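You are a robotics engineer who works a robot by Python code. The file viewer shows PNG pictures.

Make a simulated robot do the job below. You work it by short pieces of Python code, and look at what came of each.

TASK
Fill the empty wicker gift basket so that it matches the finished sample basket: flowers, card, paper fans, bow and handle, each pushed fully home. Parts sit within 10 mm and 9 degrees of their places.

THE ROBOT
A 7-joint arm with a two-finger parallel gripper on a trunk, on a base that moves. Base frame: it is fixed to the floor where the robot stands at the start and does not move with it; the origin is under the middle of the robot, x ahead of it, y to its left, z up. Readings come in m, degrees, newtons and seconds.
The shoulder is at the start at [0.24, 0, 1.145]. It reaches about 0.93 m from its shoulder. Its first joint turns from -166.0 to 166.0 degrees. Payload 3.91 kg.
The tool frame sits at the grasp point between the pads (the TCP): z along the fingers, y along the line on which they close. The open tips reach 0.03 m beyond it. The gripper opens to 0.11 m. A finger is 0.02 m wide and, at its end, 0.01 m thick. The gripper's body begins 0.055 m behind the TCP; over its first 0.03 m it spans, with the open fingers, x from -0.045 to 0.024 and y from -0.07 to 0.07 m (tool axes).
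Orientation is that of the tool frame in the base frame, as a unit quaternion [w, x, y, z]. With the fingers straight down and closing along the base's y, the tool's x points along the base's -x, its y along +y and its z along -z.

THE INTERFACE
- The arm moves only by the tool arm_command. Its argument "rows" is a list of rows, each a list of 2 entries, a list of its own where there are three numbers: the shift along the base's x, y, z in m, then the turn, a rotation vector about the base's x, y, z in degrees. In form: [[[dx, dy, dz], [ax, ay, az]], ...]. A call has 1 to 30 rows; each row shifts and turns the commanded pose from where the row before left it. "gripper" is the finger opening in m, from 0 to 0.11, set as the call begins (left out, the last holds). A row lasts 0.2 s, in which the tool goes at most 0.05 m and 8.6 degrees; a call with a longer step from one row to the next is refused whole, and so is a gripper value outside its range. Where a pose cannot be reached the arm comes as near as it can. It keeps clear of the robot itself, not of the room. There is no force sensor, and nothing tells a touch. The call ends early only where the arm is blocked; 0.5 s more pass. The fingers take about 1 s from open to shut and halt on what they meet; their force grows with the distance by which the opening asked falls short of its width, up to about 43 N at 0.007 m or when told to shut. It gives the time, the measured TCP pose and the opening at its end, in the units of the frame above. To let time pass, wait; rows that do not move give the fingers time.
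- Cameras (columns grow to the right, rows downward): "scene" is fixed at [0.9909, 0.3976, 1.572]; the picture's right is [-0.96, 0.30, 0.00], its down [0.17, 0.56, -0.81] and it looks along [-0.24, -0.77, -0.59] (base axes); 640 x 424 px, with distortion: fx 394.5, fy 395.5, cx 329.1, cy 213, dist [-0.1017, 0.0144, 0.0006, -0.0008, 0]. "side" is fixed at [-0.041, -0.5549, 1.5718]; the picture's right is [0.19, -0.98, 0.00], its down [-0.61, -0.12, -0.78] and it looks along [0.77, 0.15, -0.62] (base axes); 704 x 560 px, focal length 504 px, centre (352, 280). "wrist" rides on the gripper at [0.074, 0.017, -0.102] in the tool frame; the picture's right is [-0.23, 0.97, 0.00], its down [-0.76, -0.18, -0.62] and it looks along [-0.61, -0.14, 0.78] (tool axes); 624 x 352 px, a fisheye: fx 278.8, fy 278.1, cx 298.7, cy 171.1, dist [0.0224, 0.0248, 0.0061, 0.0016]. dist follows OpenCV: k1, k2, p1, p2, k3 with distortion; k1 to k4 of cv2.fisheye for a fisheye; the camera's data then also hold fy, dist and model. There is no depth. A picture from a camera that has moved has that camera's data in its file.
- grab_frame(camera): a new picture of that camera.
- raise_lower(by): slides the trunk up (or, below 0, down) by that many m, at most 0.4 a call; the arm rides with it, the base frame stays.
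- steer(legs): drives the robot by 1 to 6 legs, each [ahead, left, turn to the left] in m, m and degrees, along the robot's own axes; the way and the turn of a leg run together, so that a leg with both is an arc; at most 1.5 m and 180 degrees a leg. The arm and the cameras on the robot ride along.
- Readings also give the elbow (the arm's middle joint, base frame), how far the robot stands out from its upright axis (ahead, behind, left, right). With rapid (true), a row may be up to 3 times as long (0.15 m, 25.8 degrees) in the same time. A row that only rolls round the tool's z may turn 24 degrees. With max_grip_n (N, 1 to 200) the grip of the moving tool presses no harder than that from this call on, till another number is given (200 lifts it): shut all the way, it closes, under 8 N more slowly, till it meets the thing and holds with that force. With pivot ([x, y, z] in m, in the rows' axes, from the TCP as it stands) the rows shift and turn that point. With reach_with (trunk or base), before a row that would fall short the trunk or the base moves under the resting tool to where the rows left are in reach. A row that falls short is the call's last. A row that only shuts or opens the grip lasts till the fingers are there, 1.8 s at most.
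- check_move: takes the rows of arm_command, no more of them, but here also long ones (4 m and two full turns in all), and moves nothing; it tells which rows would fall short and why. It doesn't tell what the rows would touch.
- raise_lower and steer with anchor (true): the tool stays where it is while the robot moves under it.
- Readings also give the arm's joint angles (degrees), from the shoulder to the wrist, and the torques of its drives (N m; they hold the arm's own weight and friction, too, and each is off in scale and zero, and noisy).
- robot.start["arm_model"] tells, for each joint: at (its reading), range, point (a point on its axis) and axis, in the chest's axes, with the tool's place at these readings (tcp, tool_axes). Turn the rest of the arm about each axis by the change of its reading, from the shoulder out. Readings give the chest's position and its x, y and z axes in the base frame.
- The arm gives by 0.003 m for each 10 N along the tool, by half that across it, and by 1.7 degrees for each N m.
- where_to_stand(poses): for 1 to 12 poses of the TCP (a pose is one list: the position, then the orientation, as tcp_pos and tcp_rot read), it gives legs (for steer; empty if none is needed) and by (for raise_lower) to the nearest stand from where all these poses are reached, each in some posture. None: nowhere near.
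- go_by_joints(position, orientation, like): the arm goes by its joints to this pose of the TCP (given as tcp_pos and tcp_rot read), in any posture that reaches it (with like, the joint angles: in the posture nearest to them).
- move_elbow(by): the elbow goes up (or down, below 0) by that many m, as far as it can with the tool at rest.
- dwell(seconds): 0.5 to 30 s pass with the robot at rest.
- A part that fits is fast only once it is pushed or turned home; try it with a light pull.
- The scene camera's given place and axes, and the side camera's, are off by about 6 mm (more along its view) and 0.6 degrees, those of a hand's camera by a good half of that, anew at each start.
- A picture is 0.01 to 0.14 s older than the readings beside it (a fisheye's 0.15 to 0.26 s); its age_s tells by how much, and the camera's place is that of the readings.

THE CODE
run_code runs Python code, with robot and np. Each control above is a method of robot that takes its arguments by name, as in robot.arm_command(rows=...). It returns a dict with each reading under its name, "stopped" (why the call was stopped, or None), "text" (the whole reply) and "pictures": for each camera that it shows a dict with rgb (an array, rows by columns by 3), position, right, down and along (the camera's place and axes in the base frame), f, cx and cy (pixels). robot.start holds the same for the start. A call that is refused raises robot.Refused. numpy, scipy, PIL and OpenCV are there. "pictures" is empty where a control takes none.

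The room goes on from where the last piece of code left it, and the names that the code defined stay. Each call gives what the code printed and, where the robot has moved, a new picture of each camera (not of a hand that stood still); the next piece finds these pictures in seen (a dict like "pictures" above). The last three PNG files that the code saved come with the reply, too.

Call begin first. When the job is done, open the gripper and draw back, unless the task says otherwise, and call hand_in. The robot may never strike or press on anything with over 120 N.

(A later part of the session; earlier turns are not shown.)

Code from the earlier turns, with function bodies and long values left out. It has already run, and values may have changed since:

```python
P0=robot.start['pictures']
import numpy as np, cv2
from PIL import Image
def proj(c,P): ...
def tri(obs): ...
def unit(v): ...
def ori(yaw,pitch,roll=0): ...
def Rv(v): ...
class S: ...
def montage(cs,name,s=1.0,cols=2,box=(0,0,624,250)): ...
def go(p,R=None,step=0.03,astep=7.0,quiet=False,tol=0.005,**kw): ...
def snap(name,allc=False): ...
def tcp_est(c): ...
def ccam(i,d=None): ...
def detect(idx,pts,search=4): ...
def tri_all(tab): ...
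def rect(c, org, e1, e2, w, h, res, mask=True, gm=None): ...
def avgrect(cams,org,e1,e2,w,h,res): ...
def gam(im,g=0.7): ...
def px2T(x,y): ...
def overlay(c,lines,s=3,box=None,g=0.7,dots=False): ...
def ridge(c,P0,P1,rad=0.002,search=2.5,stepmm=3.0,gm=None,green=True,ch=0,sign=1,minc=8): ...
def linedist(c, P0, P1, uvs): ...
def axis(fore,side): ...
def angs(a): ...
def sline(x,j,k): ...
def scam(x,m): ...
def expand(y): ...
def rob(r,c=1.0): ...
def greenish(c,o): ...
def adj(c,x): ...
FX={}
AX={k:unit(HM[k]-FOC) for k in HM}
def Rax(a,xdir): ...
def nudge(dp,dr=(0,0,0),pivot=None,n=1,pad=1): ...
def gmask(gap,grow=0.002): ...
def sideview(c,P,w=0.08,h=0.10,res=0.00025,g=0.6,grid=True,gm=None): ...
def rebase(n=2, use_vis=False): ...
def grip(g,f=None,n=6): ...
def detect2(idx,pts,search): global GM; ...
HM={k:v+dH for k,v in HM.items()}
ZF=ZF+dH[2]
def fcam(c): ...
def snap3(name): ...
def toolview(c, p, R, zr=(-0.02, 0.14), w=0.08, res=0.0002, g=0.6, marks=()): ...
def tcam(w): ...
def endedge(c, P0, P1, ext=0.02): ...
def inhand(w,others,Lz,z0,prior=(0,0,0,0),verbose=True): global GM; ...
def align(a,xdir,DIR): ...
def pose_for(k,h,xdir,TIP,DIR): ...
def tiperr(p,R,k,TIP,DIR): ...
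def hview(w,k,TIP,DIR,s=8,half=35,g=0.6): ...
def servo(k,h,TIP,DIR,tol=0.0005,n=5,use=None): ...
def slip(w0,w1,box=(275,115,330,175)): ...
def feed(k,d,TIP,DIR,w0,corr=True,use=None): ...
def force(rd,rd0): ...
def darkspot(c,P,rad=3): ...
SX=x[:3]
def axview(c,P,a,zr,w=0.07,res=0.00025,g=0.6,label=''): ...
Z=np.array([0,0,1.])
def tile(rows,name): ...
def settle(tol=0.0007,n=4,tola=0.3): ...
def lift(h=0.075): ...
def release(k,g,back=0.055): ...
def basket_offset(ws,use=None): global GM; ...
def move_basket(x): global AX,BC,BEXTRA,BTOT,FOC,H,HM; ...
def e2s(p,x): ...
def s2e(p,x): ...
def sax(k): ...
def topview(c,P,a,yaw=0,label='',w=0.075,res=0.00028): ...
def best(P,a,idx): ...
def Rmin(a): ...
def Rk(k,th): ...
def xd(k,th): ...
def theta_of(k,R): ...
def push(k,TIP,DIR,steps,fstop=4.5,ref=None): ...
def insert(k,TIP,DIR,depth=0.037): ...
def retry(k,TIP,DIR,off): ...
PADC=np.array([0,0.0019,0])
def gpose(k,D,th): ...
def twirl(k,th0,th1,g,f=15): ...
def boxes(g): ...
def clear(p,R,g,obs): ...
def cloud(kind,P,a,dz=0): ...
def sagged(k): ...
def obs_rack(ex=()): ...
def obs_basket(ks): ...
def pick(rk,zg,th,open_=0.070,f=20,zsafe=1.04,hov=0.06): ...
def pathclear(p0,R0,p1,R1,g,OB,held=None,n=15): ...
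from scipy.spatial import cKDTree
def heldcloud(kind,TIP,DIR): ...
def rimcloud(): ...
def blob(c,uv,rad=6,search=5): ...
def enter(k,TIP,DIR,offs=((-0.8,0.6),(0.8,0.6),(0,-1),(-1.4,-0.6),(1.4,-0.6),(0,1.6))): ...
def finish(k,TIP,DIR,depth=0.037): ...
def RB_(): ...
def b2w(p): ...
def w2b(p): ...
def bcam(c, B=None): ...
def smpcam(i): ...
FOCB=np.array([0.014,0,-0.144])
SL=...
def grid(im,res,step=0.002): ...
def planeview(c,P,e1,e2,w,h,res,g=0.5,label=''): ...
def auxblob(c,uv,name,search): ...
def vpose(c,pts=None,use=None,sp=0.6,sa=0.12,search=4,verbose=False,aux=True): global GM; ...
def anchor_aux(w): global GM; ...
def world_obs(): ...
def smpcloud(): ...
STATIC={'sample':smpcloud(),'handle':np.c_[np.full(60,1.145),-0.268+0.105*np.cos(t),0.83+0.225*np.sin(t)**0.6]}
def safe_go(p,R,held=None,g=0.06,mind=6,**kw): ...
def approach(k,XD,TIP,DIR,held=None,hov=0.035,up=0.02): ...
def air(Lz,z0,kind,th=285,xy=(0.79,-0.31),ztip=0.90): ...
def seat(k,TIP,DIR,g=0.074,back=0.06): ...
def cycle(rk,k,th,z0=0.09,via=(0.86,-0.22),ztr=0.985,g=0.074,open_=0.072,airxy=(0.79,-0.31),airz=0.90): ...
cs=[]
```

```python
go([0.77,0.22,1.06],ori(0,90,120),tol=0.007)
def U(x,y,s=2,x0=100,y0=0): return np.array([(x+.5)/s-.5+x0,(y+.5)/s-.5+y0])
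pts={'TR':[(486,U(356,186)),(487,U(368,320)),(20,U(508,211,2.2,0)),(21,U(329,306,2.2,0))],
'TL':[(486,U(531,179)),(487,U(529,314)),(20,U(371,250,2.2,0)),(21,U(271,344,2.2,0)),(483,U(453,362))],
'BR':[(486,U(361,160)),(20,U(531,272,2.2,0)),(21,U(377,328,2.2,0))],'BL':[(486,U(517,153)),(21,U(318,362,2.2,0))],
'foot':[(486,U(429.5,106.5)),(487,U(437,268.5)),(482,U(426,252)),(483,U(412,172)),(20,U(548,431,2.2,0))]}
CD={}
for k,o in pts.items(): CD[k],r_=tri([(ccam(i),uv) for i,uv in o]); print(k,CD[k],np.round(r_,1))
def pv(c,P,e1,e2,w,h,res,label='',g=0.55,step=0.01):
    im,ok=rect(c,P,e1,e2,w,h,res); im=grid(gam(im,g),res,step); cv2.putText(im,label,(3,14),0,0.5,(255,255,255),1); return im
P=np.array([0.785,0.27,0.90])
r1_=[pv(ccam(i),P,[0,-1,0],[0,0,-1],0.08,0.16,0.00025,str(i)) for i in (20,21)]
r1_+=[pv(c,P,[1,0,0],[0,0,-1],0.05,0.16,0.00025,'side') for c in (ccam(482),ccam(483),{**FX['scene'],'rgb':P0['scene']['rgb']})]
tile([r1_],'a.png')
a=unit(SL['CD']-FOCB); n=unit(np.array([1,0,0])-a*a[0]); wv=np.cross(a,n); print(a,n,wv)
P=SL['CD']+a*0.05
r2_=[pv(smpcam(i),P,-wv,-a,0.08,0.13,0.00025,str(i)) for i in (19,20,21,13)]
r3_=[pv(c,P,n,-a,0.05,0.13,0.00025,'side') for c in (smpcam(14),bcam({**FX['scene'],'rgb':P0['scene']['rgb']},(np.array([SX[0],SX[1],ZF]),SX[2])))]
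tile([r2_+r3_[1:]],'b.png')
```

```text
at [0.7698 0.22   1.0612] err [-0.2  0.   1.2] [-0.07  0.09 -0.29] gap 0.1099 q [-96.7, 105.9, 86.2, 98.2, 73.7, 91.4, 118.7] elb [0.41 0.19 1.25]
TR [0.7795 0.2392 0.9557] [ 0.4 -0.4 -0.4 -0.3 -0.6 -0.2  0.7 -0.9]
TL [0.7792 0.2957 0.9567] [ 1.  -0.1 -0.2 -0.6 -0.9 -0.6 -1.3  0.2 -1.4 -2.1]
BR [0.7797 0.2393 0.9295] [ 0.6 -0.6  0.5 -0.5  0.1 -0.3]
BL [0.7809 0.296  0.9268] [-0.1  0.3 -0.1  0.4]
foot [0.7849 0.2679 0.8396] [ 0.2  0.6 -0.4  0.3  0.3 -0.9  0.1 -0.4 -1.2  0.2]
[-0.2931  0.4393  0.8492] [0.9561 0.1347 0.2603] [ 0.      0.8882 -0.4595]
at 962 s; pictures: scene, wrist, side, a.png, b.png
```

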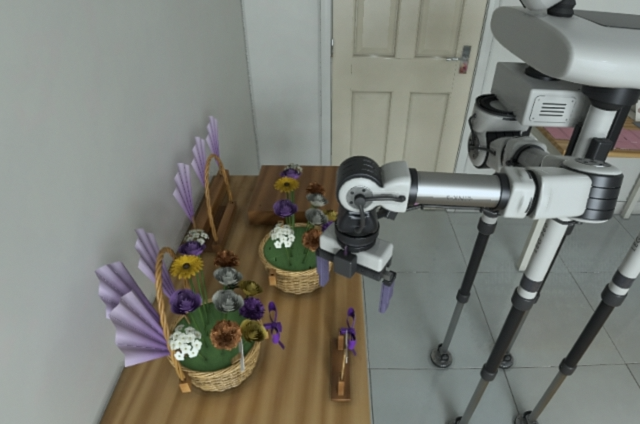

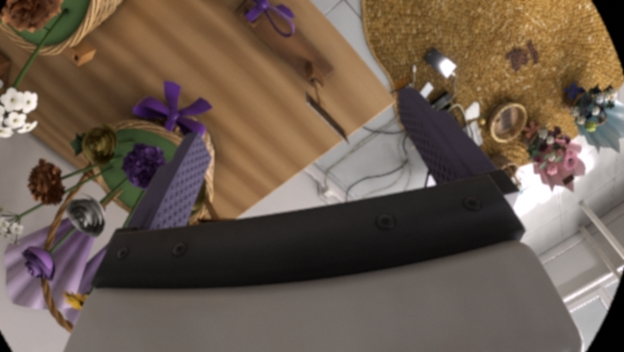

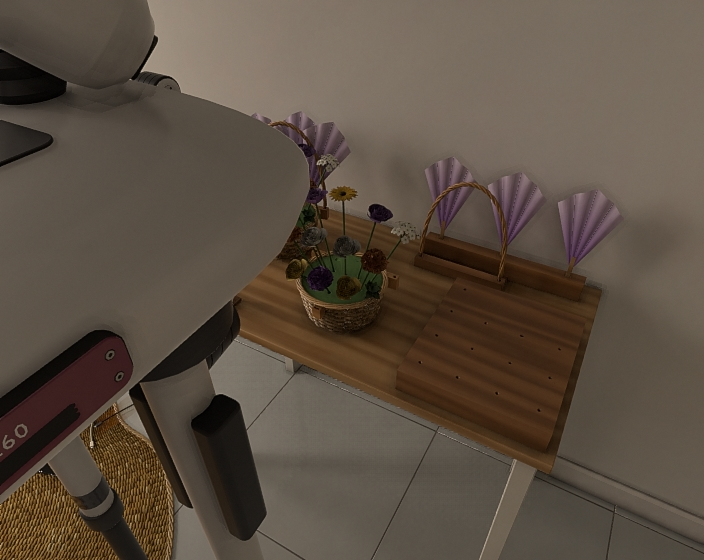

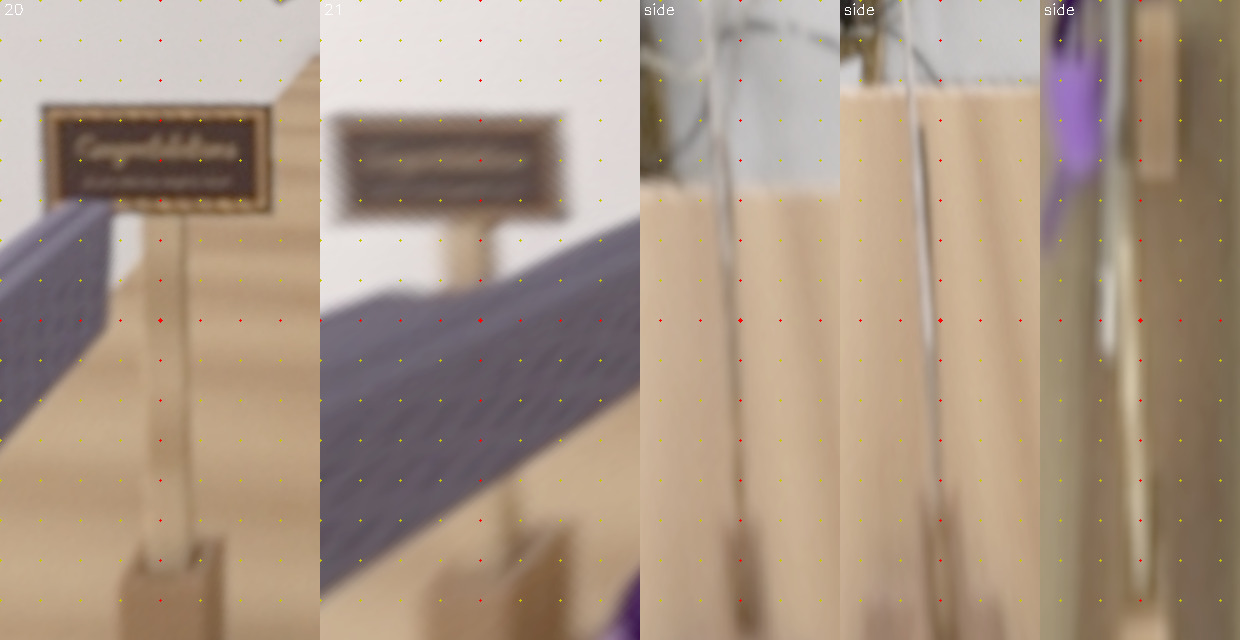

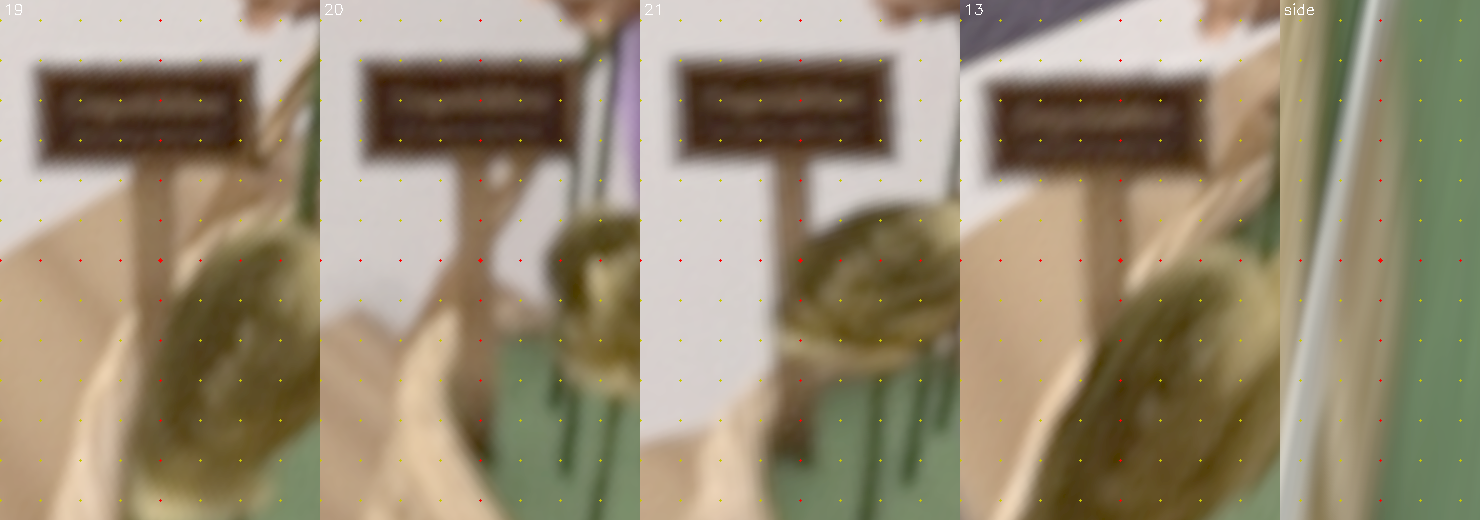

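```python
cs=[]
go([0.79,0.22,1.08],ori(10,60,20),tol=0.007)
go([0.88,0.27,1.03],ori(15,35,0),tol=0.007); cs.append(snap('scard'))
go([0.89,0.34,1.04],ori(5,35,-30),tol=0.007); cs.append(snap('scard'))
go([0.92,0.36,1.07],ori(10,55,-50),tol=0.007); cs.append(snap('scard'))
go([0.90,0.16,1.02],ori(10,55,0),tol=0.007); cs.append(snap('scard'))
montage(cs,'a.png',2,cols=2,box=(100,0,500,230))
```

```text
at [0.7888 0.2209 1.0812] err [-1.2  0.9  1.2] [ 0.03 -0.17  0.07] gap 0.1099 q [-110.7, 107.0, 84.3, 112.6, 79.0, 59.0, 6.2] elb [0.32 0.18 1.26]
at [0.8793 0.2714 1.0302] err [-0.7  1.4  0.2] [0.32 0.02 0.02] gap 0.1099 q [-105.0, 93.2, 92.4, 107.9, 112.4, 35.4, -30.3] elb [0.36 0.2  1.16]
at [0.8885 0.3414 1.0414] err [-1.5  1.4  1.4] [ 0.06 -0.09  0.36] gap 0.1099 q [-101.1, 87.5, 85.9, 88.6, 82.0, 39.7, -17.0] elb [0.38 0.2  1.13]
at [0.9216 0.3612 1.0709] err [1.6 1.2 0.9] [-0.02  0.19  0.11] gap 0.1099 q [-86.4, 99.9, 89.8, 69.6, 76.0, 59.1, -41.6] elb [0.47 0.2  1.21]
at [0.8999 0.1593 1.0206] err [-0.1 -0.7  0.6] [-0.12  0.06  0.15] gap 0.1099 q [-93.2, 105.9, 94.9, 110.6, 95.2, 49.0, -33.2] elb [0.43 0.2  1.24]
at 976 s; pictures: scene, wrist, side, a.png
```

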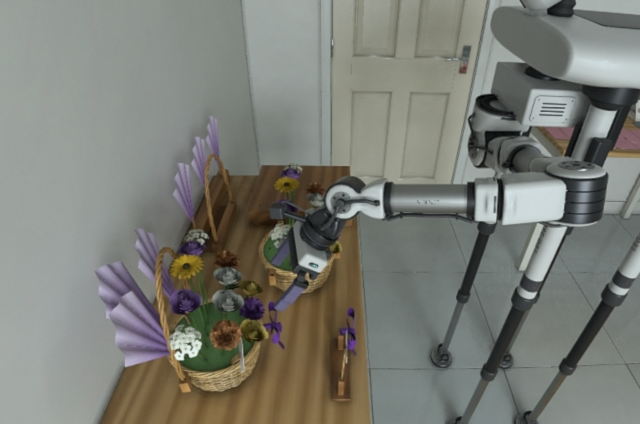

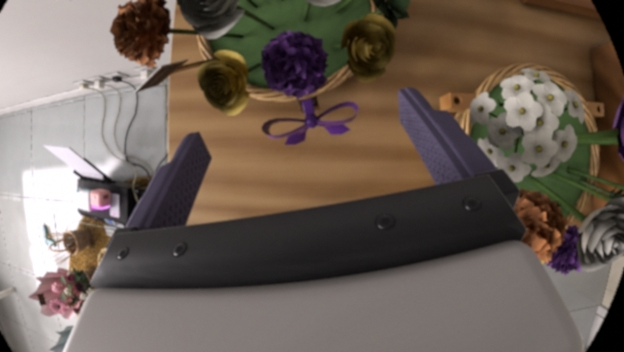

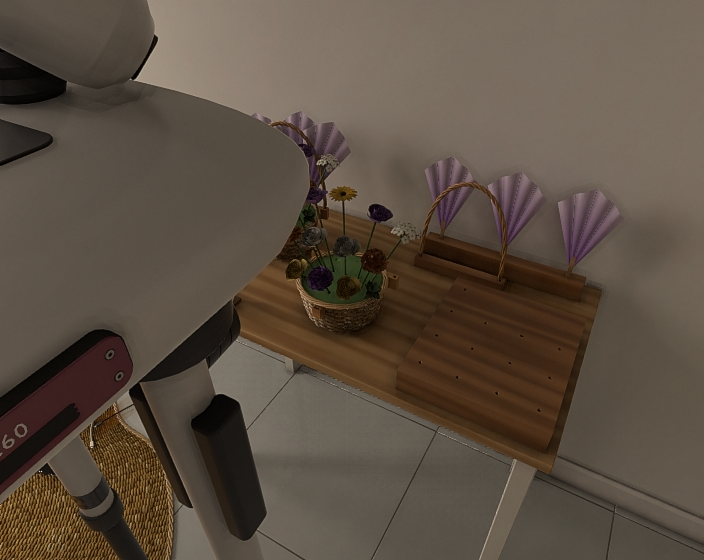

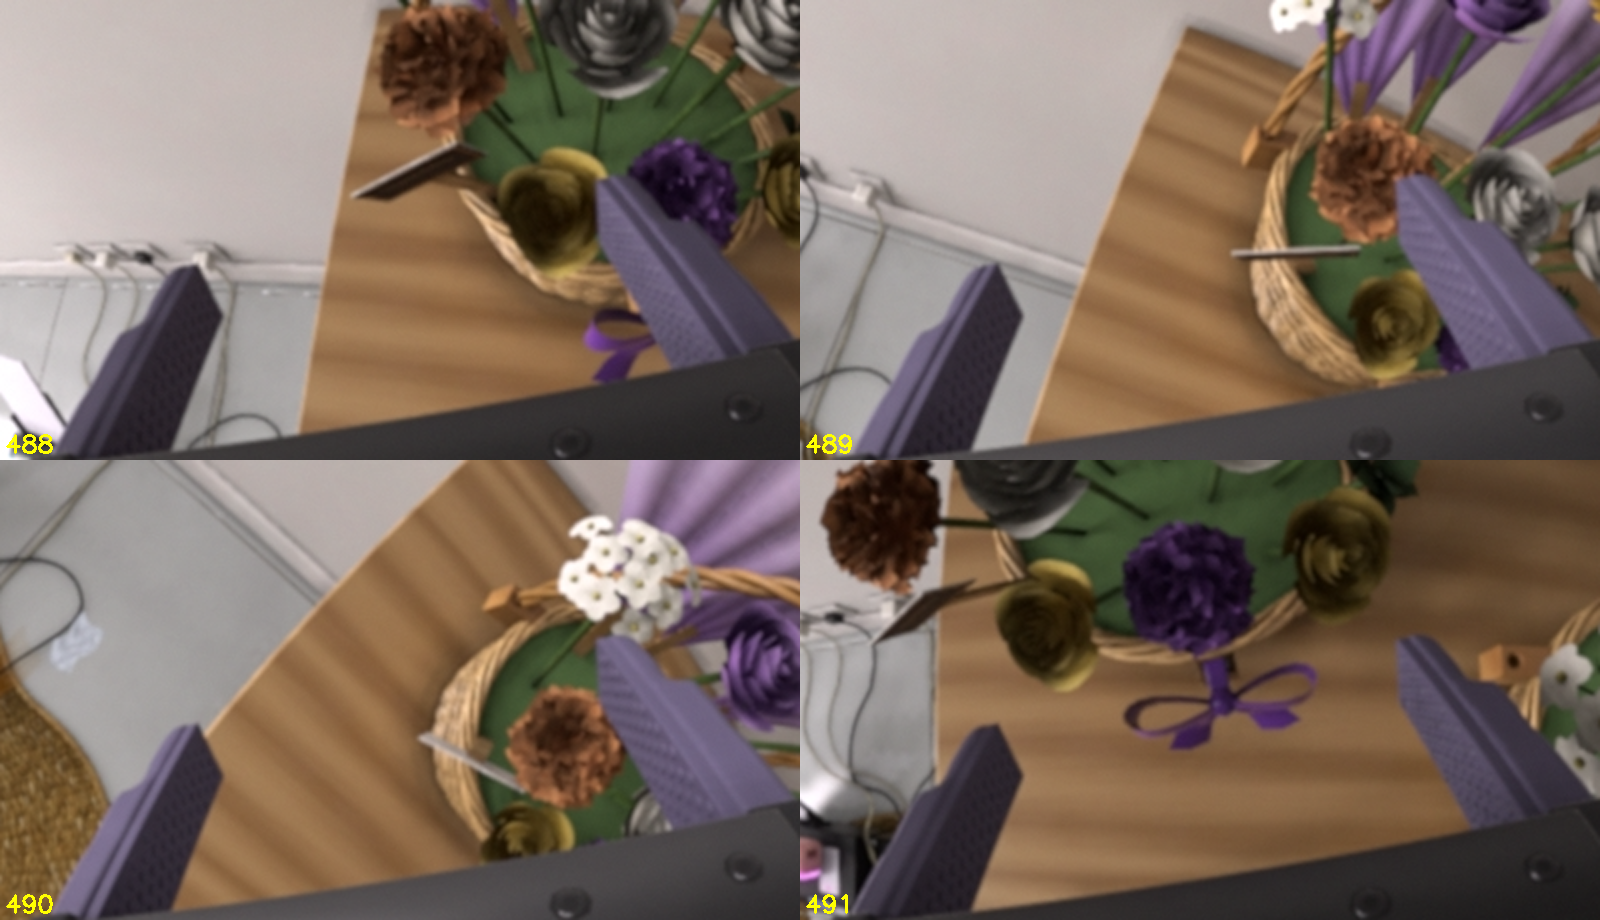

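```python
safe_go([0.84,0.18,1.08],ori(10,60,0),None,0.11,mind=0)
pts={'TL':[(488,U(351,194)),(489,U(432,254)),(490,U(420,276)),(491,U(74,180)),(19,U(387,153,2.2,0)),(20,U(454,125,2.2,0))],
'TR':[(488,U(463,142)),(489,U(559,247)),(19,U(443,81,2.2,0)),(20,U(510,60,2.2,0))],
'BR':[(488,U(486,153)),(491,U(176,121)),(19,U(475,92,2.2,0)),(13,U(485,347,2,0))],'BL':[(488,U(385,197)),(491,U(115,168)),(19,U(421,161,2.2,0)),(20,U(483,145,2.2,0))]}
SCD={}
for k,o in pts.items(): SCD[k],r_=tri([(smpcam(i),uv) for i,uv in o]); d=SCD[k]-SL['CD']; print(k,SCD[k]*1e3,'n,w,a',np.round(np.array([d@n,d@wv,d@a])*1e3,1),np.round(r_,1))
L=[np.array([SL['CD']+s*0.0045*wv,SL['CD']+s*0.0045*wv+a*0.1]) for s in(-1,1)]
ims=[]
for i in (488,489,490,491):
    c=smpcam(i); m=np.round(proj(c,SL['CD']+a*0.06)[0]).astype(int); ims.append(overlay(c,L,4,(m[0]-50,max(0,m[1]-40),m[0]+50,m[1]+40),0.55))
tile([ims],'a.png')
```

```text
TL [-68.2393 143.9554  70.5141] n,w,a [-3.4 29.3 99.9] [ 1.2  0.1  0.4 -0.6 -0.1  0.1 -1.5  0.2 -0.1  0.3  0.3  1.2]
TR [-69.1397  94.4505  97.7125] n,w,a [ -3.8 -27.2 101.5] [-2.3 -0.5  0.8  1.   0.5 -0.8  1.8  0.8]
BR [-63.0703  83.0698  78.2825] n,w,a [ -4.6 -28.4  78.3] [ 0.8 -0.1 -2.2 -0.7  1.5  0.   0.4  1.5]
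BL [-60.8347 132.6764  50.4307] n,w,a [-3.1 28.5 75.7] [ 0.8  0.8 -0.9 -0.8 -0.1  0.2 -0.1  0.2]
at 977 s; pictures: scene, wrist, side, a.png
```

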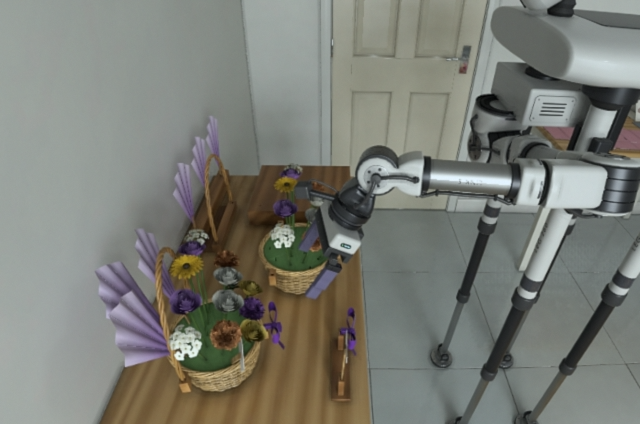

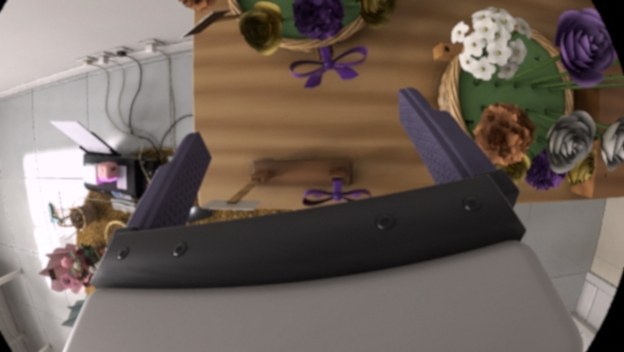

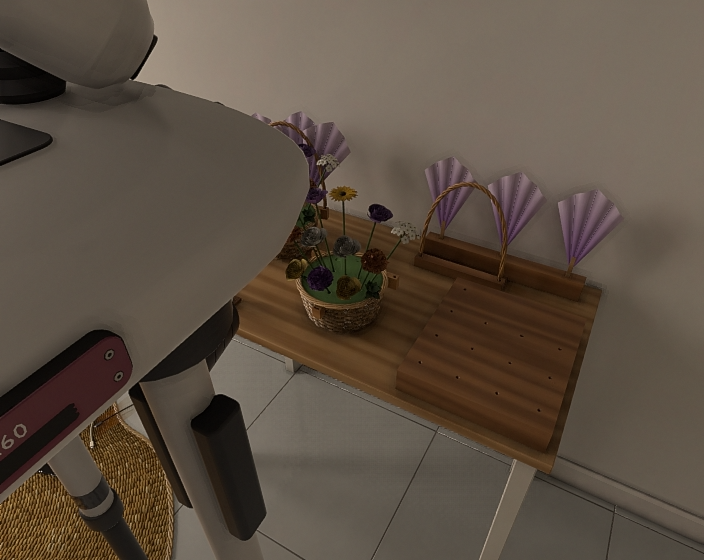

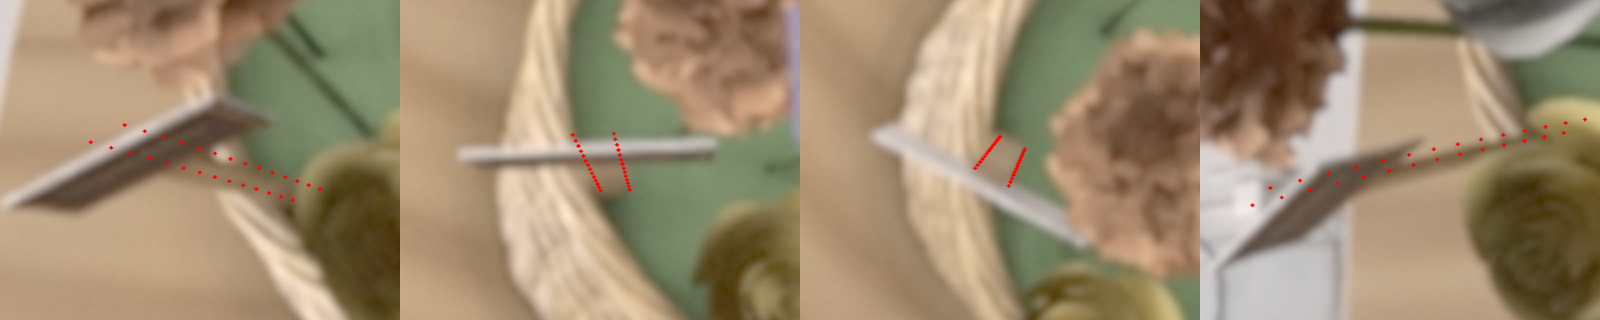

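```python
def gs_frame(a):
    n=unit(np.array([1,0,0.])-a*a[0]); return np.array([n,np.cross(a,n),a]).T
FRB={k:gs_frame(unit(SL[k]-FOCB)) for k in ('AL','AC','AR')}
FRB['CD']=gs_frame(unit(a*0.1-n*0.0018))
def slotframe(k): return b2w(SL[k]),RB_()@FRB[k]
def gripR(beta,cam):
    # tool axes in the part's frame (n,w,a); beta>0: the hand comes from the left; cam=-1: camera on the right
    z=np.array([0,-np.sin(np.radians(beta)),-np.cos(np.radians(beta))]); x=cam*np.array([0,np.cos(np.radians(beta)),-np.sin(np.radians(beta))])
    return np.array([x,np.cross(z,x),z]).T
OB=world_obs()
ww,aa=np.meshgrid(np.linspace(-0.028,0.028,15),np.linspace(0.076,0.102,8)); CARD=np.vstack([np.c_[np.zeros(ww.size),ww.ravel(),aa.ravel()],[[0,s*0.0045,t] for s in(-1,1) for t in np.linspace(-0.0,0.076,20)]])
o,F=slotframe('CD')
for up in (0,0.02,0.04,0.06):
    Pw=(CARD+[0,0,up])@F.T+o; print(up,{k:round(cKDTree(v).query(Pw)[0].min()*1e3,1) for k,v in OB.items() if k in('M1','F1','T1')})
for cam in(-1,1):
  for beta in (0,10,20,30,45,60,80):
    out=[]
    for gw in (0.005,0.016):
        G=gripR(beta,cam); pc=np.array([0,gw,0.091])-G[:,2]*0.020-G@PADC
        out.append(min((clear(o+F@(pc+[0,0,up]),F@G,g,OB) for up,g in((0,0.012),(0.02,0.002),(0.045,0.002))),key=lambda t:t[0]))
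    print(cam,beta,[(float(q[0]),q[1],q[2]) for q in out])
```

```text
0 {'T1': np.float64(50.1), 'M1': np.float64(2.5), 'F1': np.float64(12.8)}
0.02 {'T1': np.float64(56.3), 'M1': np.float64(0.4), 'F1': np.float64(23.2)}
0.04 {'T1': np.float64(62.6), 'M1': np.float64(2.1), 'F1': np.float64(23.2)}
0.06 {'T1': np.float64(67.4), 'M1': np.float64(10.0), 'F1': np.float64(23.2)}
-1 0 [(0.0, 'M1', 5), (9.1, 'M1', 5)]
-1 10 [(0.9, 'M1', 5), (11.3, 'M1', 4)]
-1 20 [(1.2, 'M1', 4), (10.0, 'M1', 4)]
-1 30 [(1.2, 'M1', 4), (9.1, 'M1', 4)]
-1 45 [(1.1, 'M1', 4), (8.9, 'M1', 4)]
-1 60 [(1.5, 'M1', 4), (10.3, 'M1', 4)]
-1 80 [(2.5, 'M1', 4), (12.1, 'M1', 4)]
1 0 [(0.0, 'M1', 8), (9.1, 'M1', 8)]
1 10 [(0.9, 'M1', 8), (11.3, 'M1', 7)]
1 20 [(1.2, 'M1', 7), (10.0, 'M1', 7)]
1 30 [(1.2, 'M1', 7), (9.1, 'M1', 7)]
1 45 [(1.1, 'M1', 7), (8.9, 'M1', 7)]
1 60 [(1.5, 'M1', 7), (10.3, 'M1', 7)]
1 80 [(2.5, 'M1', 7), (12.1, 'M1', 7)]
at 977 s; pictures: none, as the robot has not moved
```

```python
STATIC['bowstand']=np.vstack([np.c_[np.full(20,u_),np.linspace(0.10,0.20,20),np.full(20,0.865)] for u_ in (0.76,0.78,0.79)])
Rs=Rv([0,-1.0,0]); G=gripR(0,1); Rp=Rs@G
foot=np.array([0.7853,0.2678,0.8396]); Pp=foot+Rs@(np.array([0,0.016,0.1215])-G@PADC)
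safe_go([0.79,0.26,1.07],ori(0,85,-30),None,0.11,gripper=0.03)
safe_go(Pp+[0,0,0.05],Rp,None,0.03); settle(0.001,3)
w=snap('cardpre')
go(Pp,step=0.012,quiet=True); c0=settle(0.0006,5)
L=[np.array([CD['TR'],CD['TL']]),np.array([CD['foot']])]
tile([[overlay(ccam(q),L,3,(200,0,420,230)) for q in (w,c0)]],'a.png'); print(c0['rd']['joint angles'])
```

```text
settled [ 0.  -1.7 -0.8] [ 0.39 -0.2   0.36] 2
 settled [-1.   0.6 -0.7] [-0.15 -0.15  0.26] 4
[-92.9, 105.3, 103.4, 88.9, 73.6, 76.2, -81.8]
at 992 s; pictures: scene, wrist, side, a.png
```

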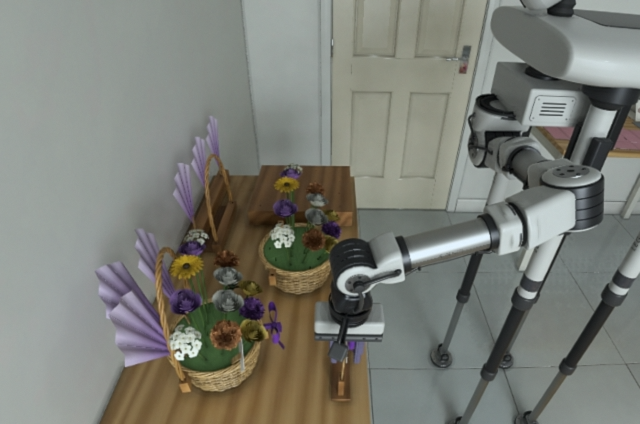

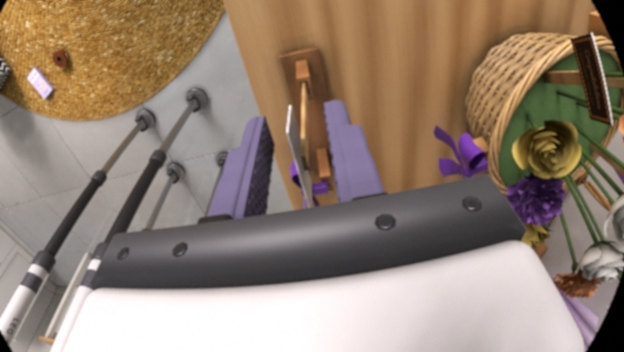

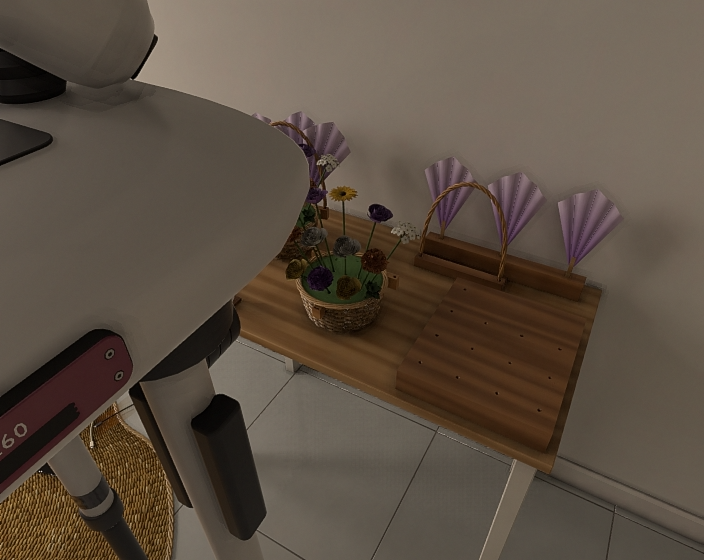

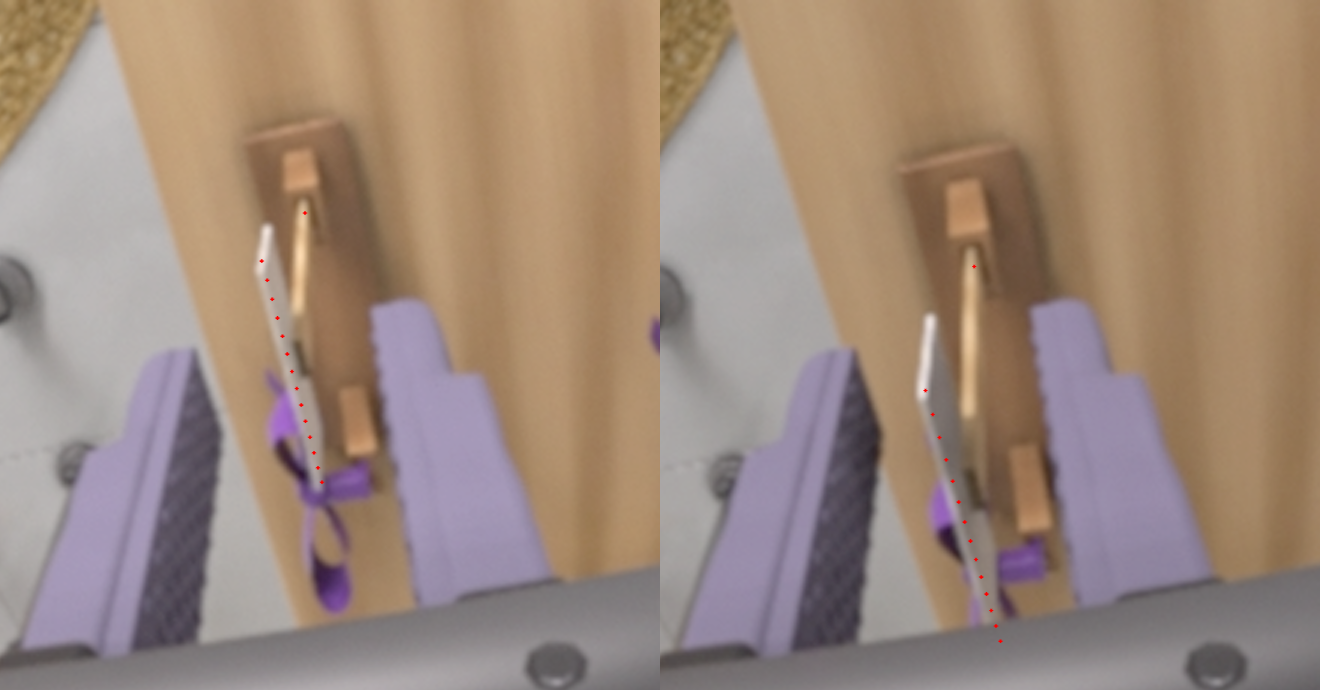

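```python
go(S.p+[0,0.0012,0],quiet=True); c0=snap('cardpre')
grip(0.0,20,n=7); c1=snap('cardgrip'); pg,Rg=tcp_est(c1); print((foot-pg)@Rg*1e3,((foot-tcp_est(c0)[0])@tcp_est(c0)[1])*1e3)
ups=[]
for i in range(3):
    go(S.p+Rs@Z*0.02,step=0.006,quiet=True); ups.append(snap('cardup')); print(np.round(force(ups[-1]['rd'],c1['rd']),1))
tile([[gam(cv2.resize(q['rgb'][0:220,240:380],None,fx=2.8,fy=2.8,interpolation=cv2.INTER_CUBIC)) for q in [c1]+ups]],'a.png')
```

```text
gap 0.0002 tcp [-1.   0.7  1. ]
[-17.1165   2.5065 121.6875] [-17.059    2.5025 122.1808]
[ 0.7  0.3 -0.3]
[ 1.1  1.3 -1.1]
[ 2.   1.8 -1.7]
at 1002 s; pictures: scene, wrist, side, a.png
```

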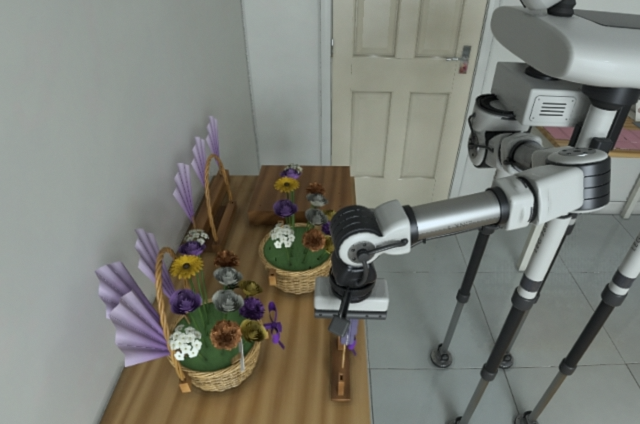

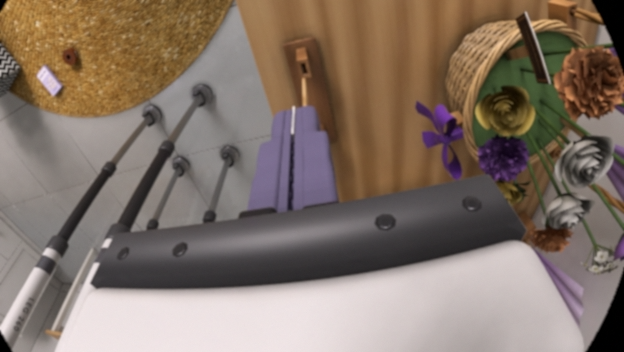

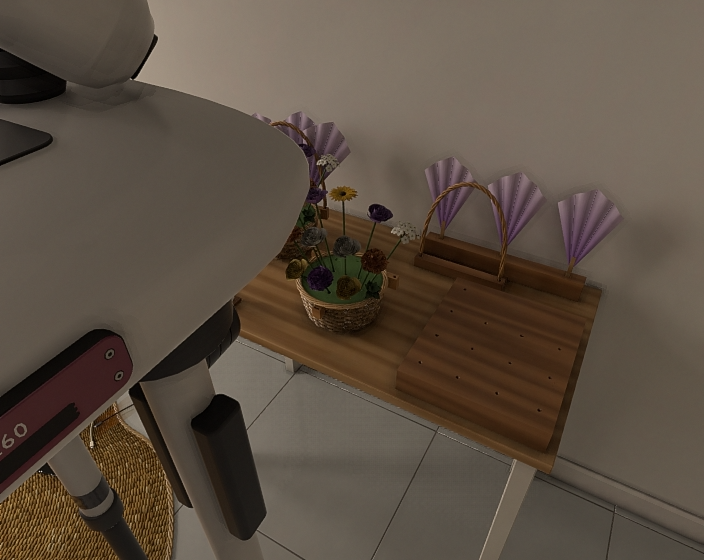

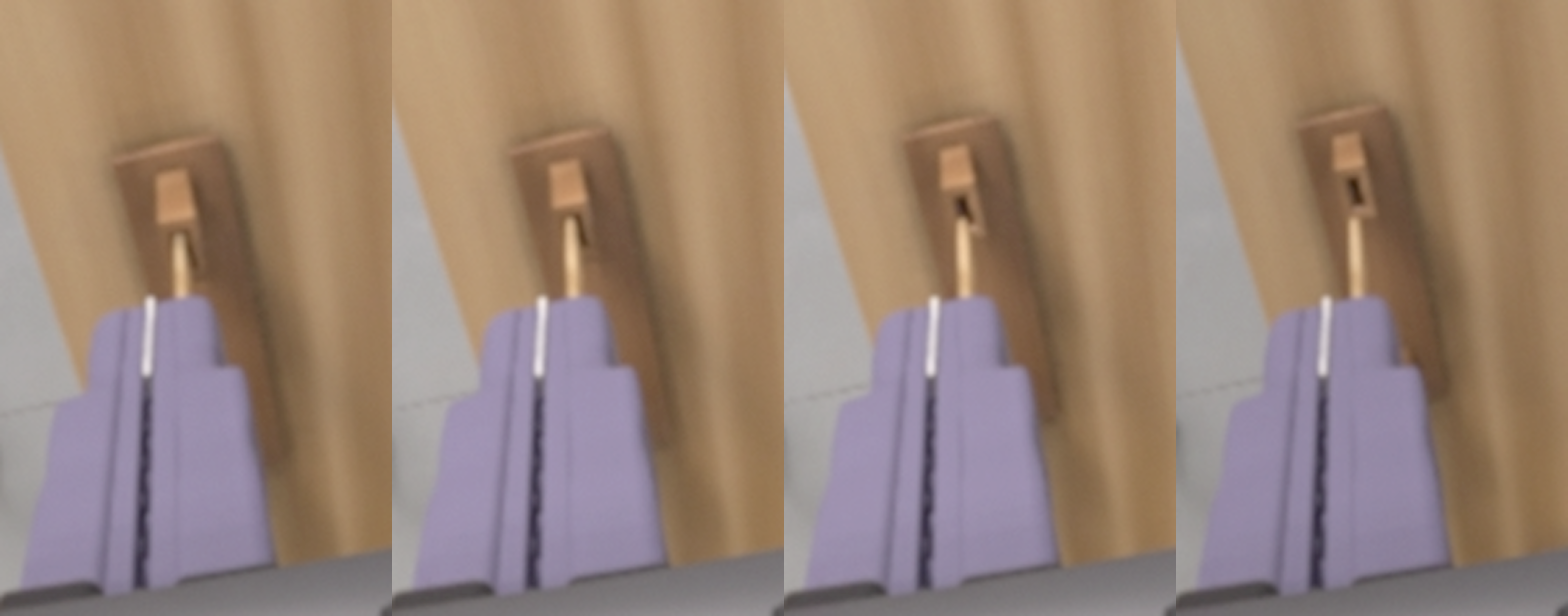

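```python
go(S.p+[0,0,0.05],quiet=True)
go([0.68,0.22,1.12],ori(0,90,-5),tol=0.007)
w,a_,b_=snap3('cardair'); p,R=tcp_est(w)
def toolcam(c,p,R):
    d=dict(c); d['position']=(c['position']-p)@R
    for k in('right','down','along'): d[k]=c[k]@R
    return d
ims=[pv(toolcam(a_,p,R),np.array([-0.017,0.0035,0.08]),[1,0,0],[0,0,1],0.08,0.18,0.00022,'scene x-z'),
     pv(tcam(w),np.array([-0.0125,0.002,0.12]),[0,1,0],[0,0,1],0.04,0.10,0.000125,'wrist y-z at x=-12.5',step=0.005)]
tile([ims],'a.png')
```

```text
at [0.6785 0.2208 1.121 ] err [-1.5  0.8  1. ] [-0.36  0.04  0.05] gap 0.0002 q [-110.6, 107.3, 76.1, 106.1, 68.9, 98.2, -3.3] elb [0.33 0.18 1.26]
at 1007 s; pictures: scene, wrist, side, a.png
```

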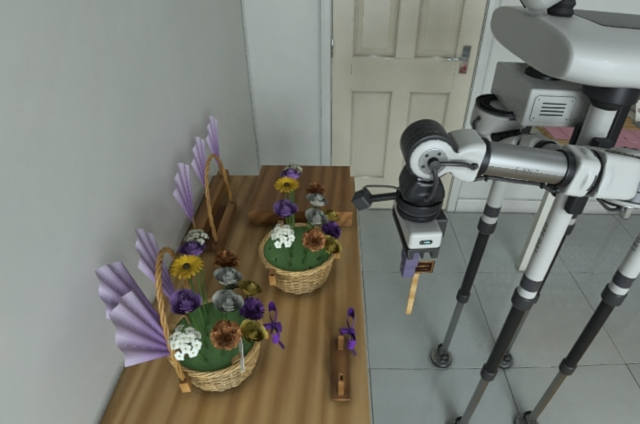

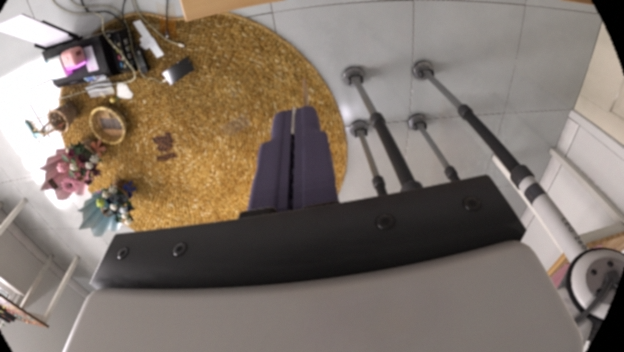

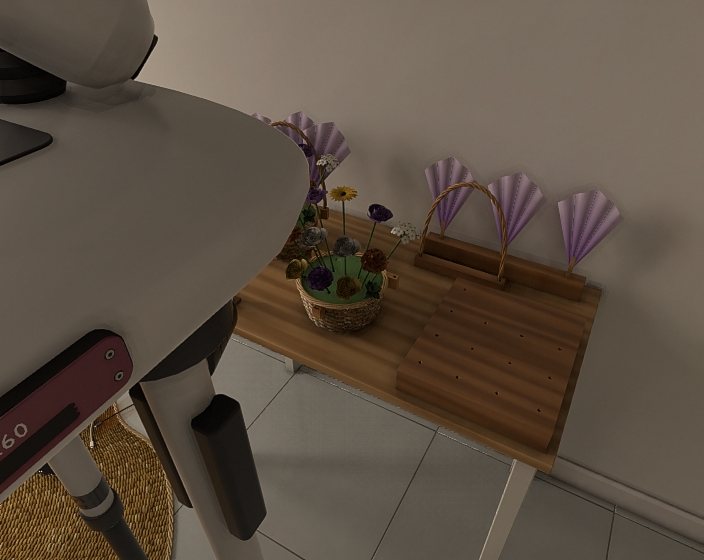

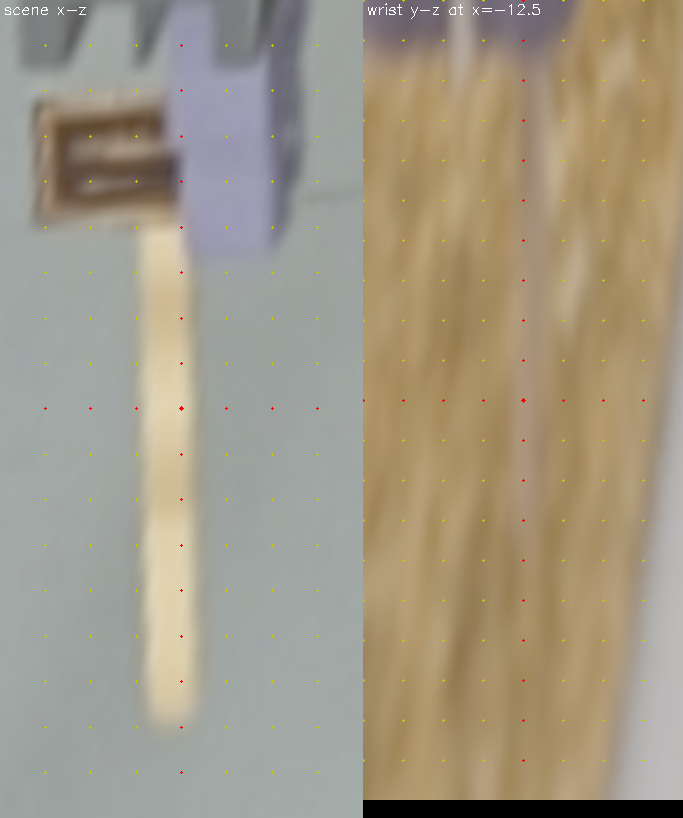

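```python
go([0.70,0.10,1.10],ori(0,90,-80),tol=0.007,quiet=True)
w=snap('cardair'); c=tcam(w)
ims=[pv(tcam(q),np.array([-0.012,0.002,0.12]),[0,1,0],[0,0,1],0.03,0.10,0.000125,'wrist y-z at x=-12',step=0.005) for q in (ups[2],w)]
go([0.68,0.22,1.12],ori(0,90,-90),tol=0.007,quiet=True)
w2,a2,b2=snap3('cardair'); p,R=tcp_est(w2)
ims.append(pv(toolcam(a2,p,R),np.array([-0.017,0.002,0.08]),[0,1,0],[0,0,1],0.08,0.18,0.00022,'scene y-z'))
ims.append(pv(tcam(w2),np.array([-0.012,0.002,0.12]),[0,1,0],[0,0,1],0.03,0.10,0.000125,'wrist',step=0.005))
tile([ims],'a.png')
```

```text
at 1013 s; pictures: scene, wrist, side, a.png
```

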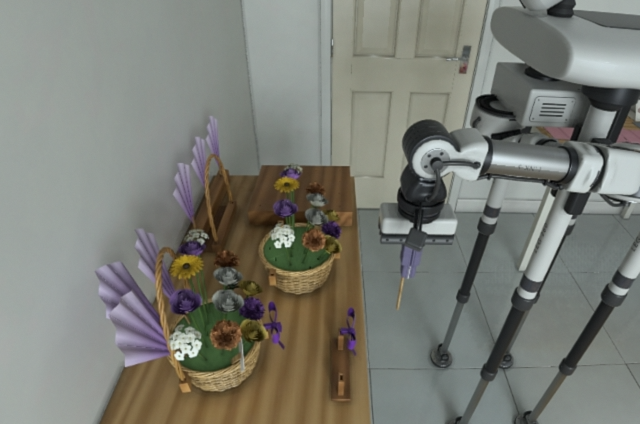

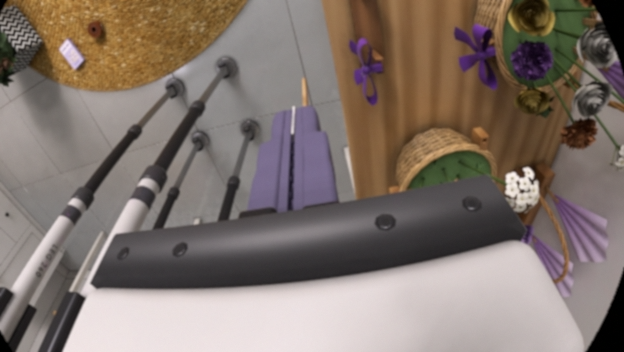

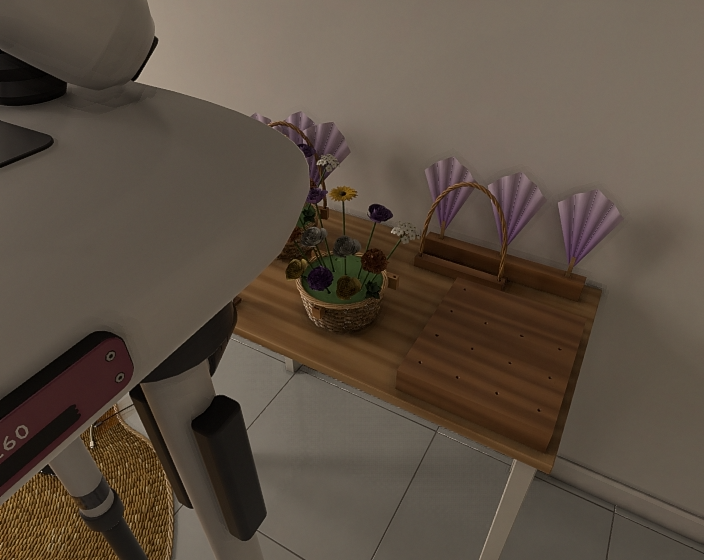

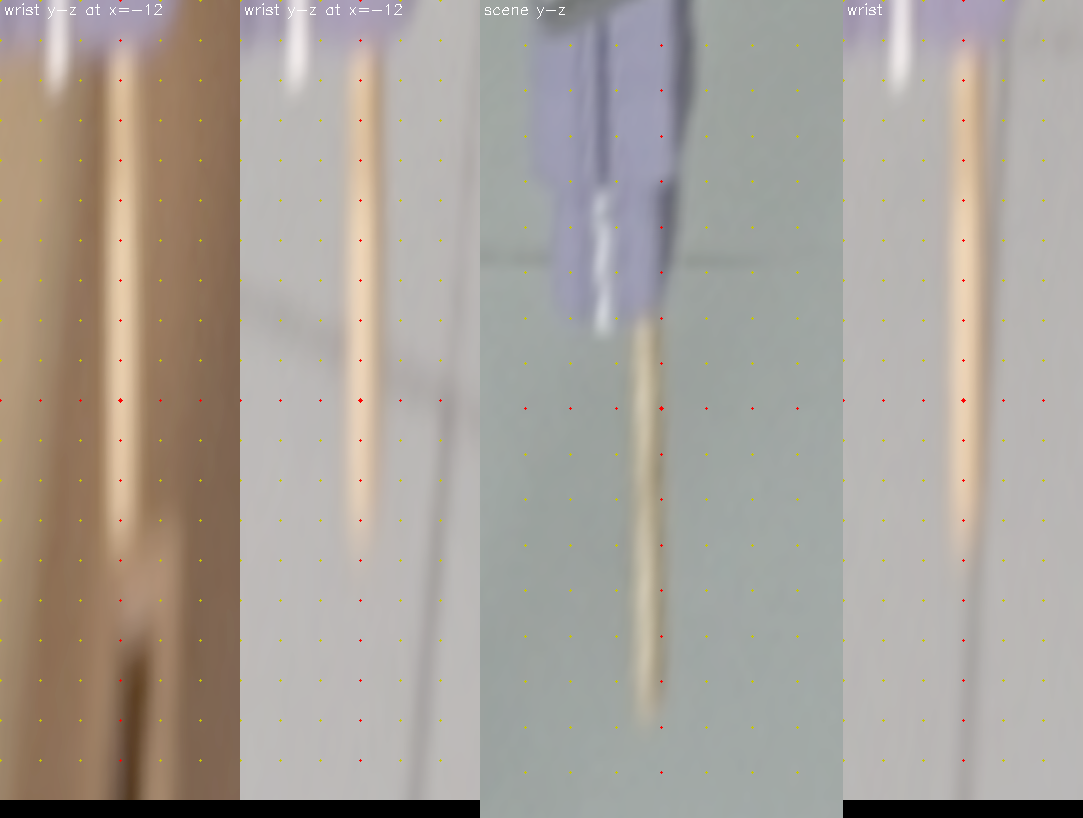

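```python
import inspect
o,F=slotframe('CD'); print(o,F)
HM['CD']=o; AX['CD']=F[:,2]
TIP=np.array([-0.0168,0.0022,0.143]); DIR=unit(np.array([0,-0.003,1.0]))
Rt=F@gripR(0,1); XD=Rt[:,0]
# card cloud in the tool frame
xs=np.linspace(-0.045,0.011,15); zs=np.linspace(0.0055,0.0325,6)
plate=np.array([[x,0.0003,z] for x in xs for z in zs]); stick=np.array([[x,0.0022,z] for x in (-0.022,-0.017,-0.012) for z in np.linspace(0.03,0.143,25)])
CARDC=np.vstack([plate,stick])
OB=world_obs()
for h in (0.12,0.1,0.08,0.06,0.045,0.03,0.02,0.01,0,-0.02,-0.037):
    p,R=pose_for('CD',h,XD,TIP,DIR)
    Hh=CARDC@R.T+p
    d={n:round(cKDTree(P).query(Hh)[0].min()*1e3,1) for n,P in OB.items()}
    print(h,np.round(p,4),clear(p,R,0.002,OB),sorted(d.items(),key=lambda a:a[1])[:3])
w,sc,sd=snap3('card0')
Image.fromarray(np.vstack([cv2.resize(w['rgb'],(1248,704)),cv2.resize(sc['rgb'],(1248,827))])).save('a.png')
```

```text
[ 0.8633 -0.014   0.8707] [[ 0.9487 -0.0117 -0.316 ]
 [ 0.155   0.8881  0.4327]
 [ 0.2755 -0.4595  0.8443]]
0.12 [0.7775 0.1143 1.0843] (np.float64(104.6), 'T1', 7) [('M1', np.float64(12.0)), ('F1', np.float64(52.5)), ('M2', np.float64(63.7))]
0.1 [0.7838 0.1056 1.0674] (np.float64(88.3), 'M1', 7) [('M1', np.float64(9.8)), ('F1', np.float64(36.4)), ('M2', np.float64(61.5))]
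0.08 [0.7902 0.097  1.0505] (np.float64(69.7), 'M1', 7) [('M1', np.float64(9.7)), ('F1', np.float64(26.1)), ('M2', np.float64(61.5))]
0.06 [0.7965 0.0883 1.0337] (np.float64(51.5), 'M1', 7) [('M1', np.float64(9.8)), ('F1', np.float64(22.6)), ('rim', np.float64(42.2))]
0.045 [0.8012 0.0818 1.021 ] (np.float64(38.9), 'M1', 7) [('M1', np.float64(9.9)), ('F1', np.float64(22.7)), ('rim', np.float64(27.2))]
0.03 [0.806  0.0753 1.0083] (np.float64(28.0), 'M1', 7) [('M1', np.float64(9.9)), ('rim', np.float64(12.4)), ('F1', np.float64(22.7))]
0.02 [0.8091 0.071  0.9999] (np.float64(21.0), 'M1', 7) [('rim', np.float64(3.3)), ('M1', np.float64(10.0)), ('F1', np.float64(22.6))]
0.01 [0.8123 0.0667 0.9914] (np.float64(16.3), 'M1', 7) [('rim', np.float64(2.9)), ('M1', np.float64(5.0)), ('F1', np.float64(22.5))]
0 [0.8154 0.0623 0.983 ] (np.float64(13.3), 'M1', 7) [('M1', np.float64(2.2)), ('rim', np.float64(2.6)), ('F1', np.float64(22.5))]
-0.02 [0.8218 0.0537 0.9661] (np.float64(12.1), 'M1', 8) [('M1', np.float64(2.1)), ('rim', np.float64(2.1)), ('F1', np.float64(19.8))]
-0.037 [0.8271 0.0463 0.9518] (np.float64(11.2), 'T1', 0) [('rim', np.float64(2.4)), ('M1', np.float64(5.1)), ('F1', np.float64(9.9))]
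at 1013 s; pictures: scene, wrist, side, a.png
```

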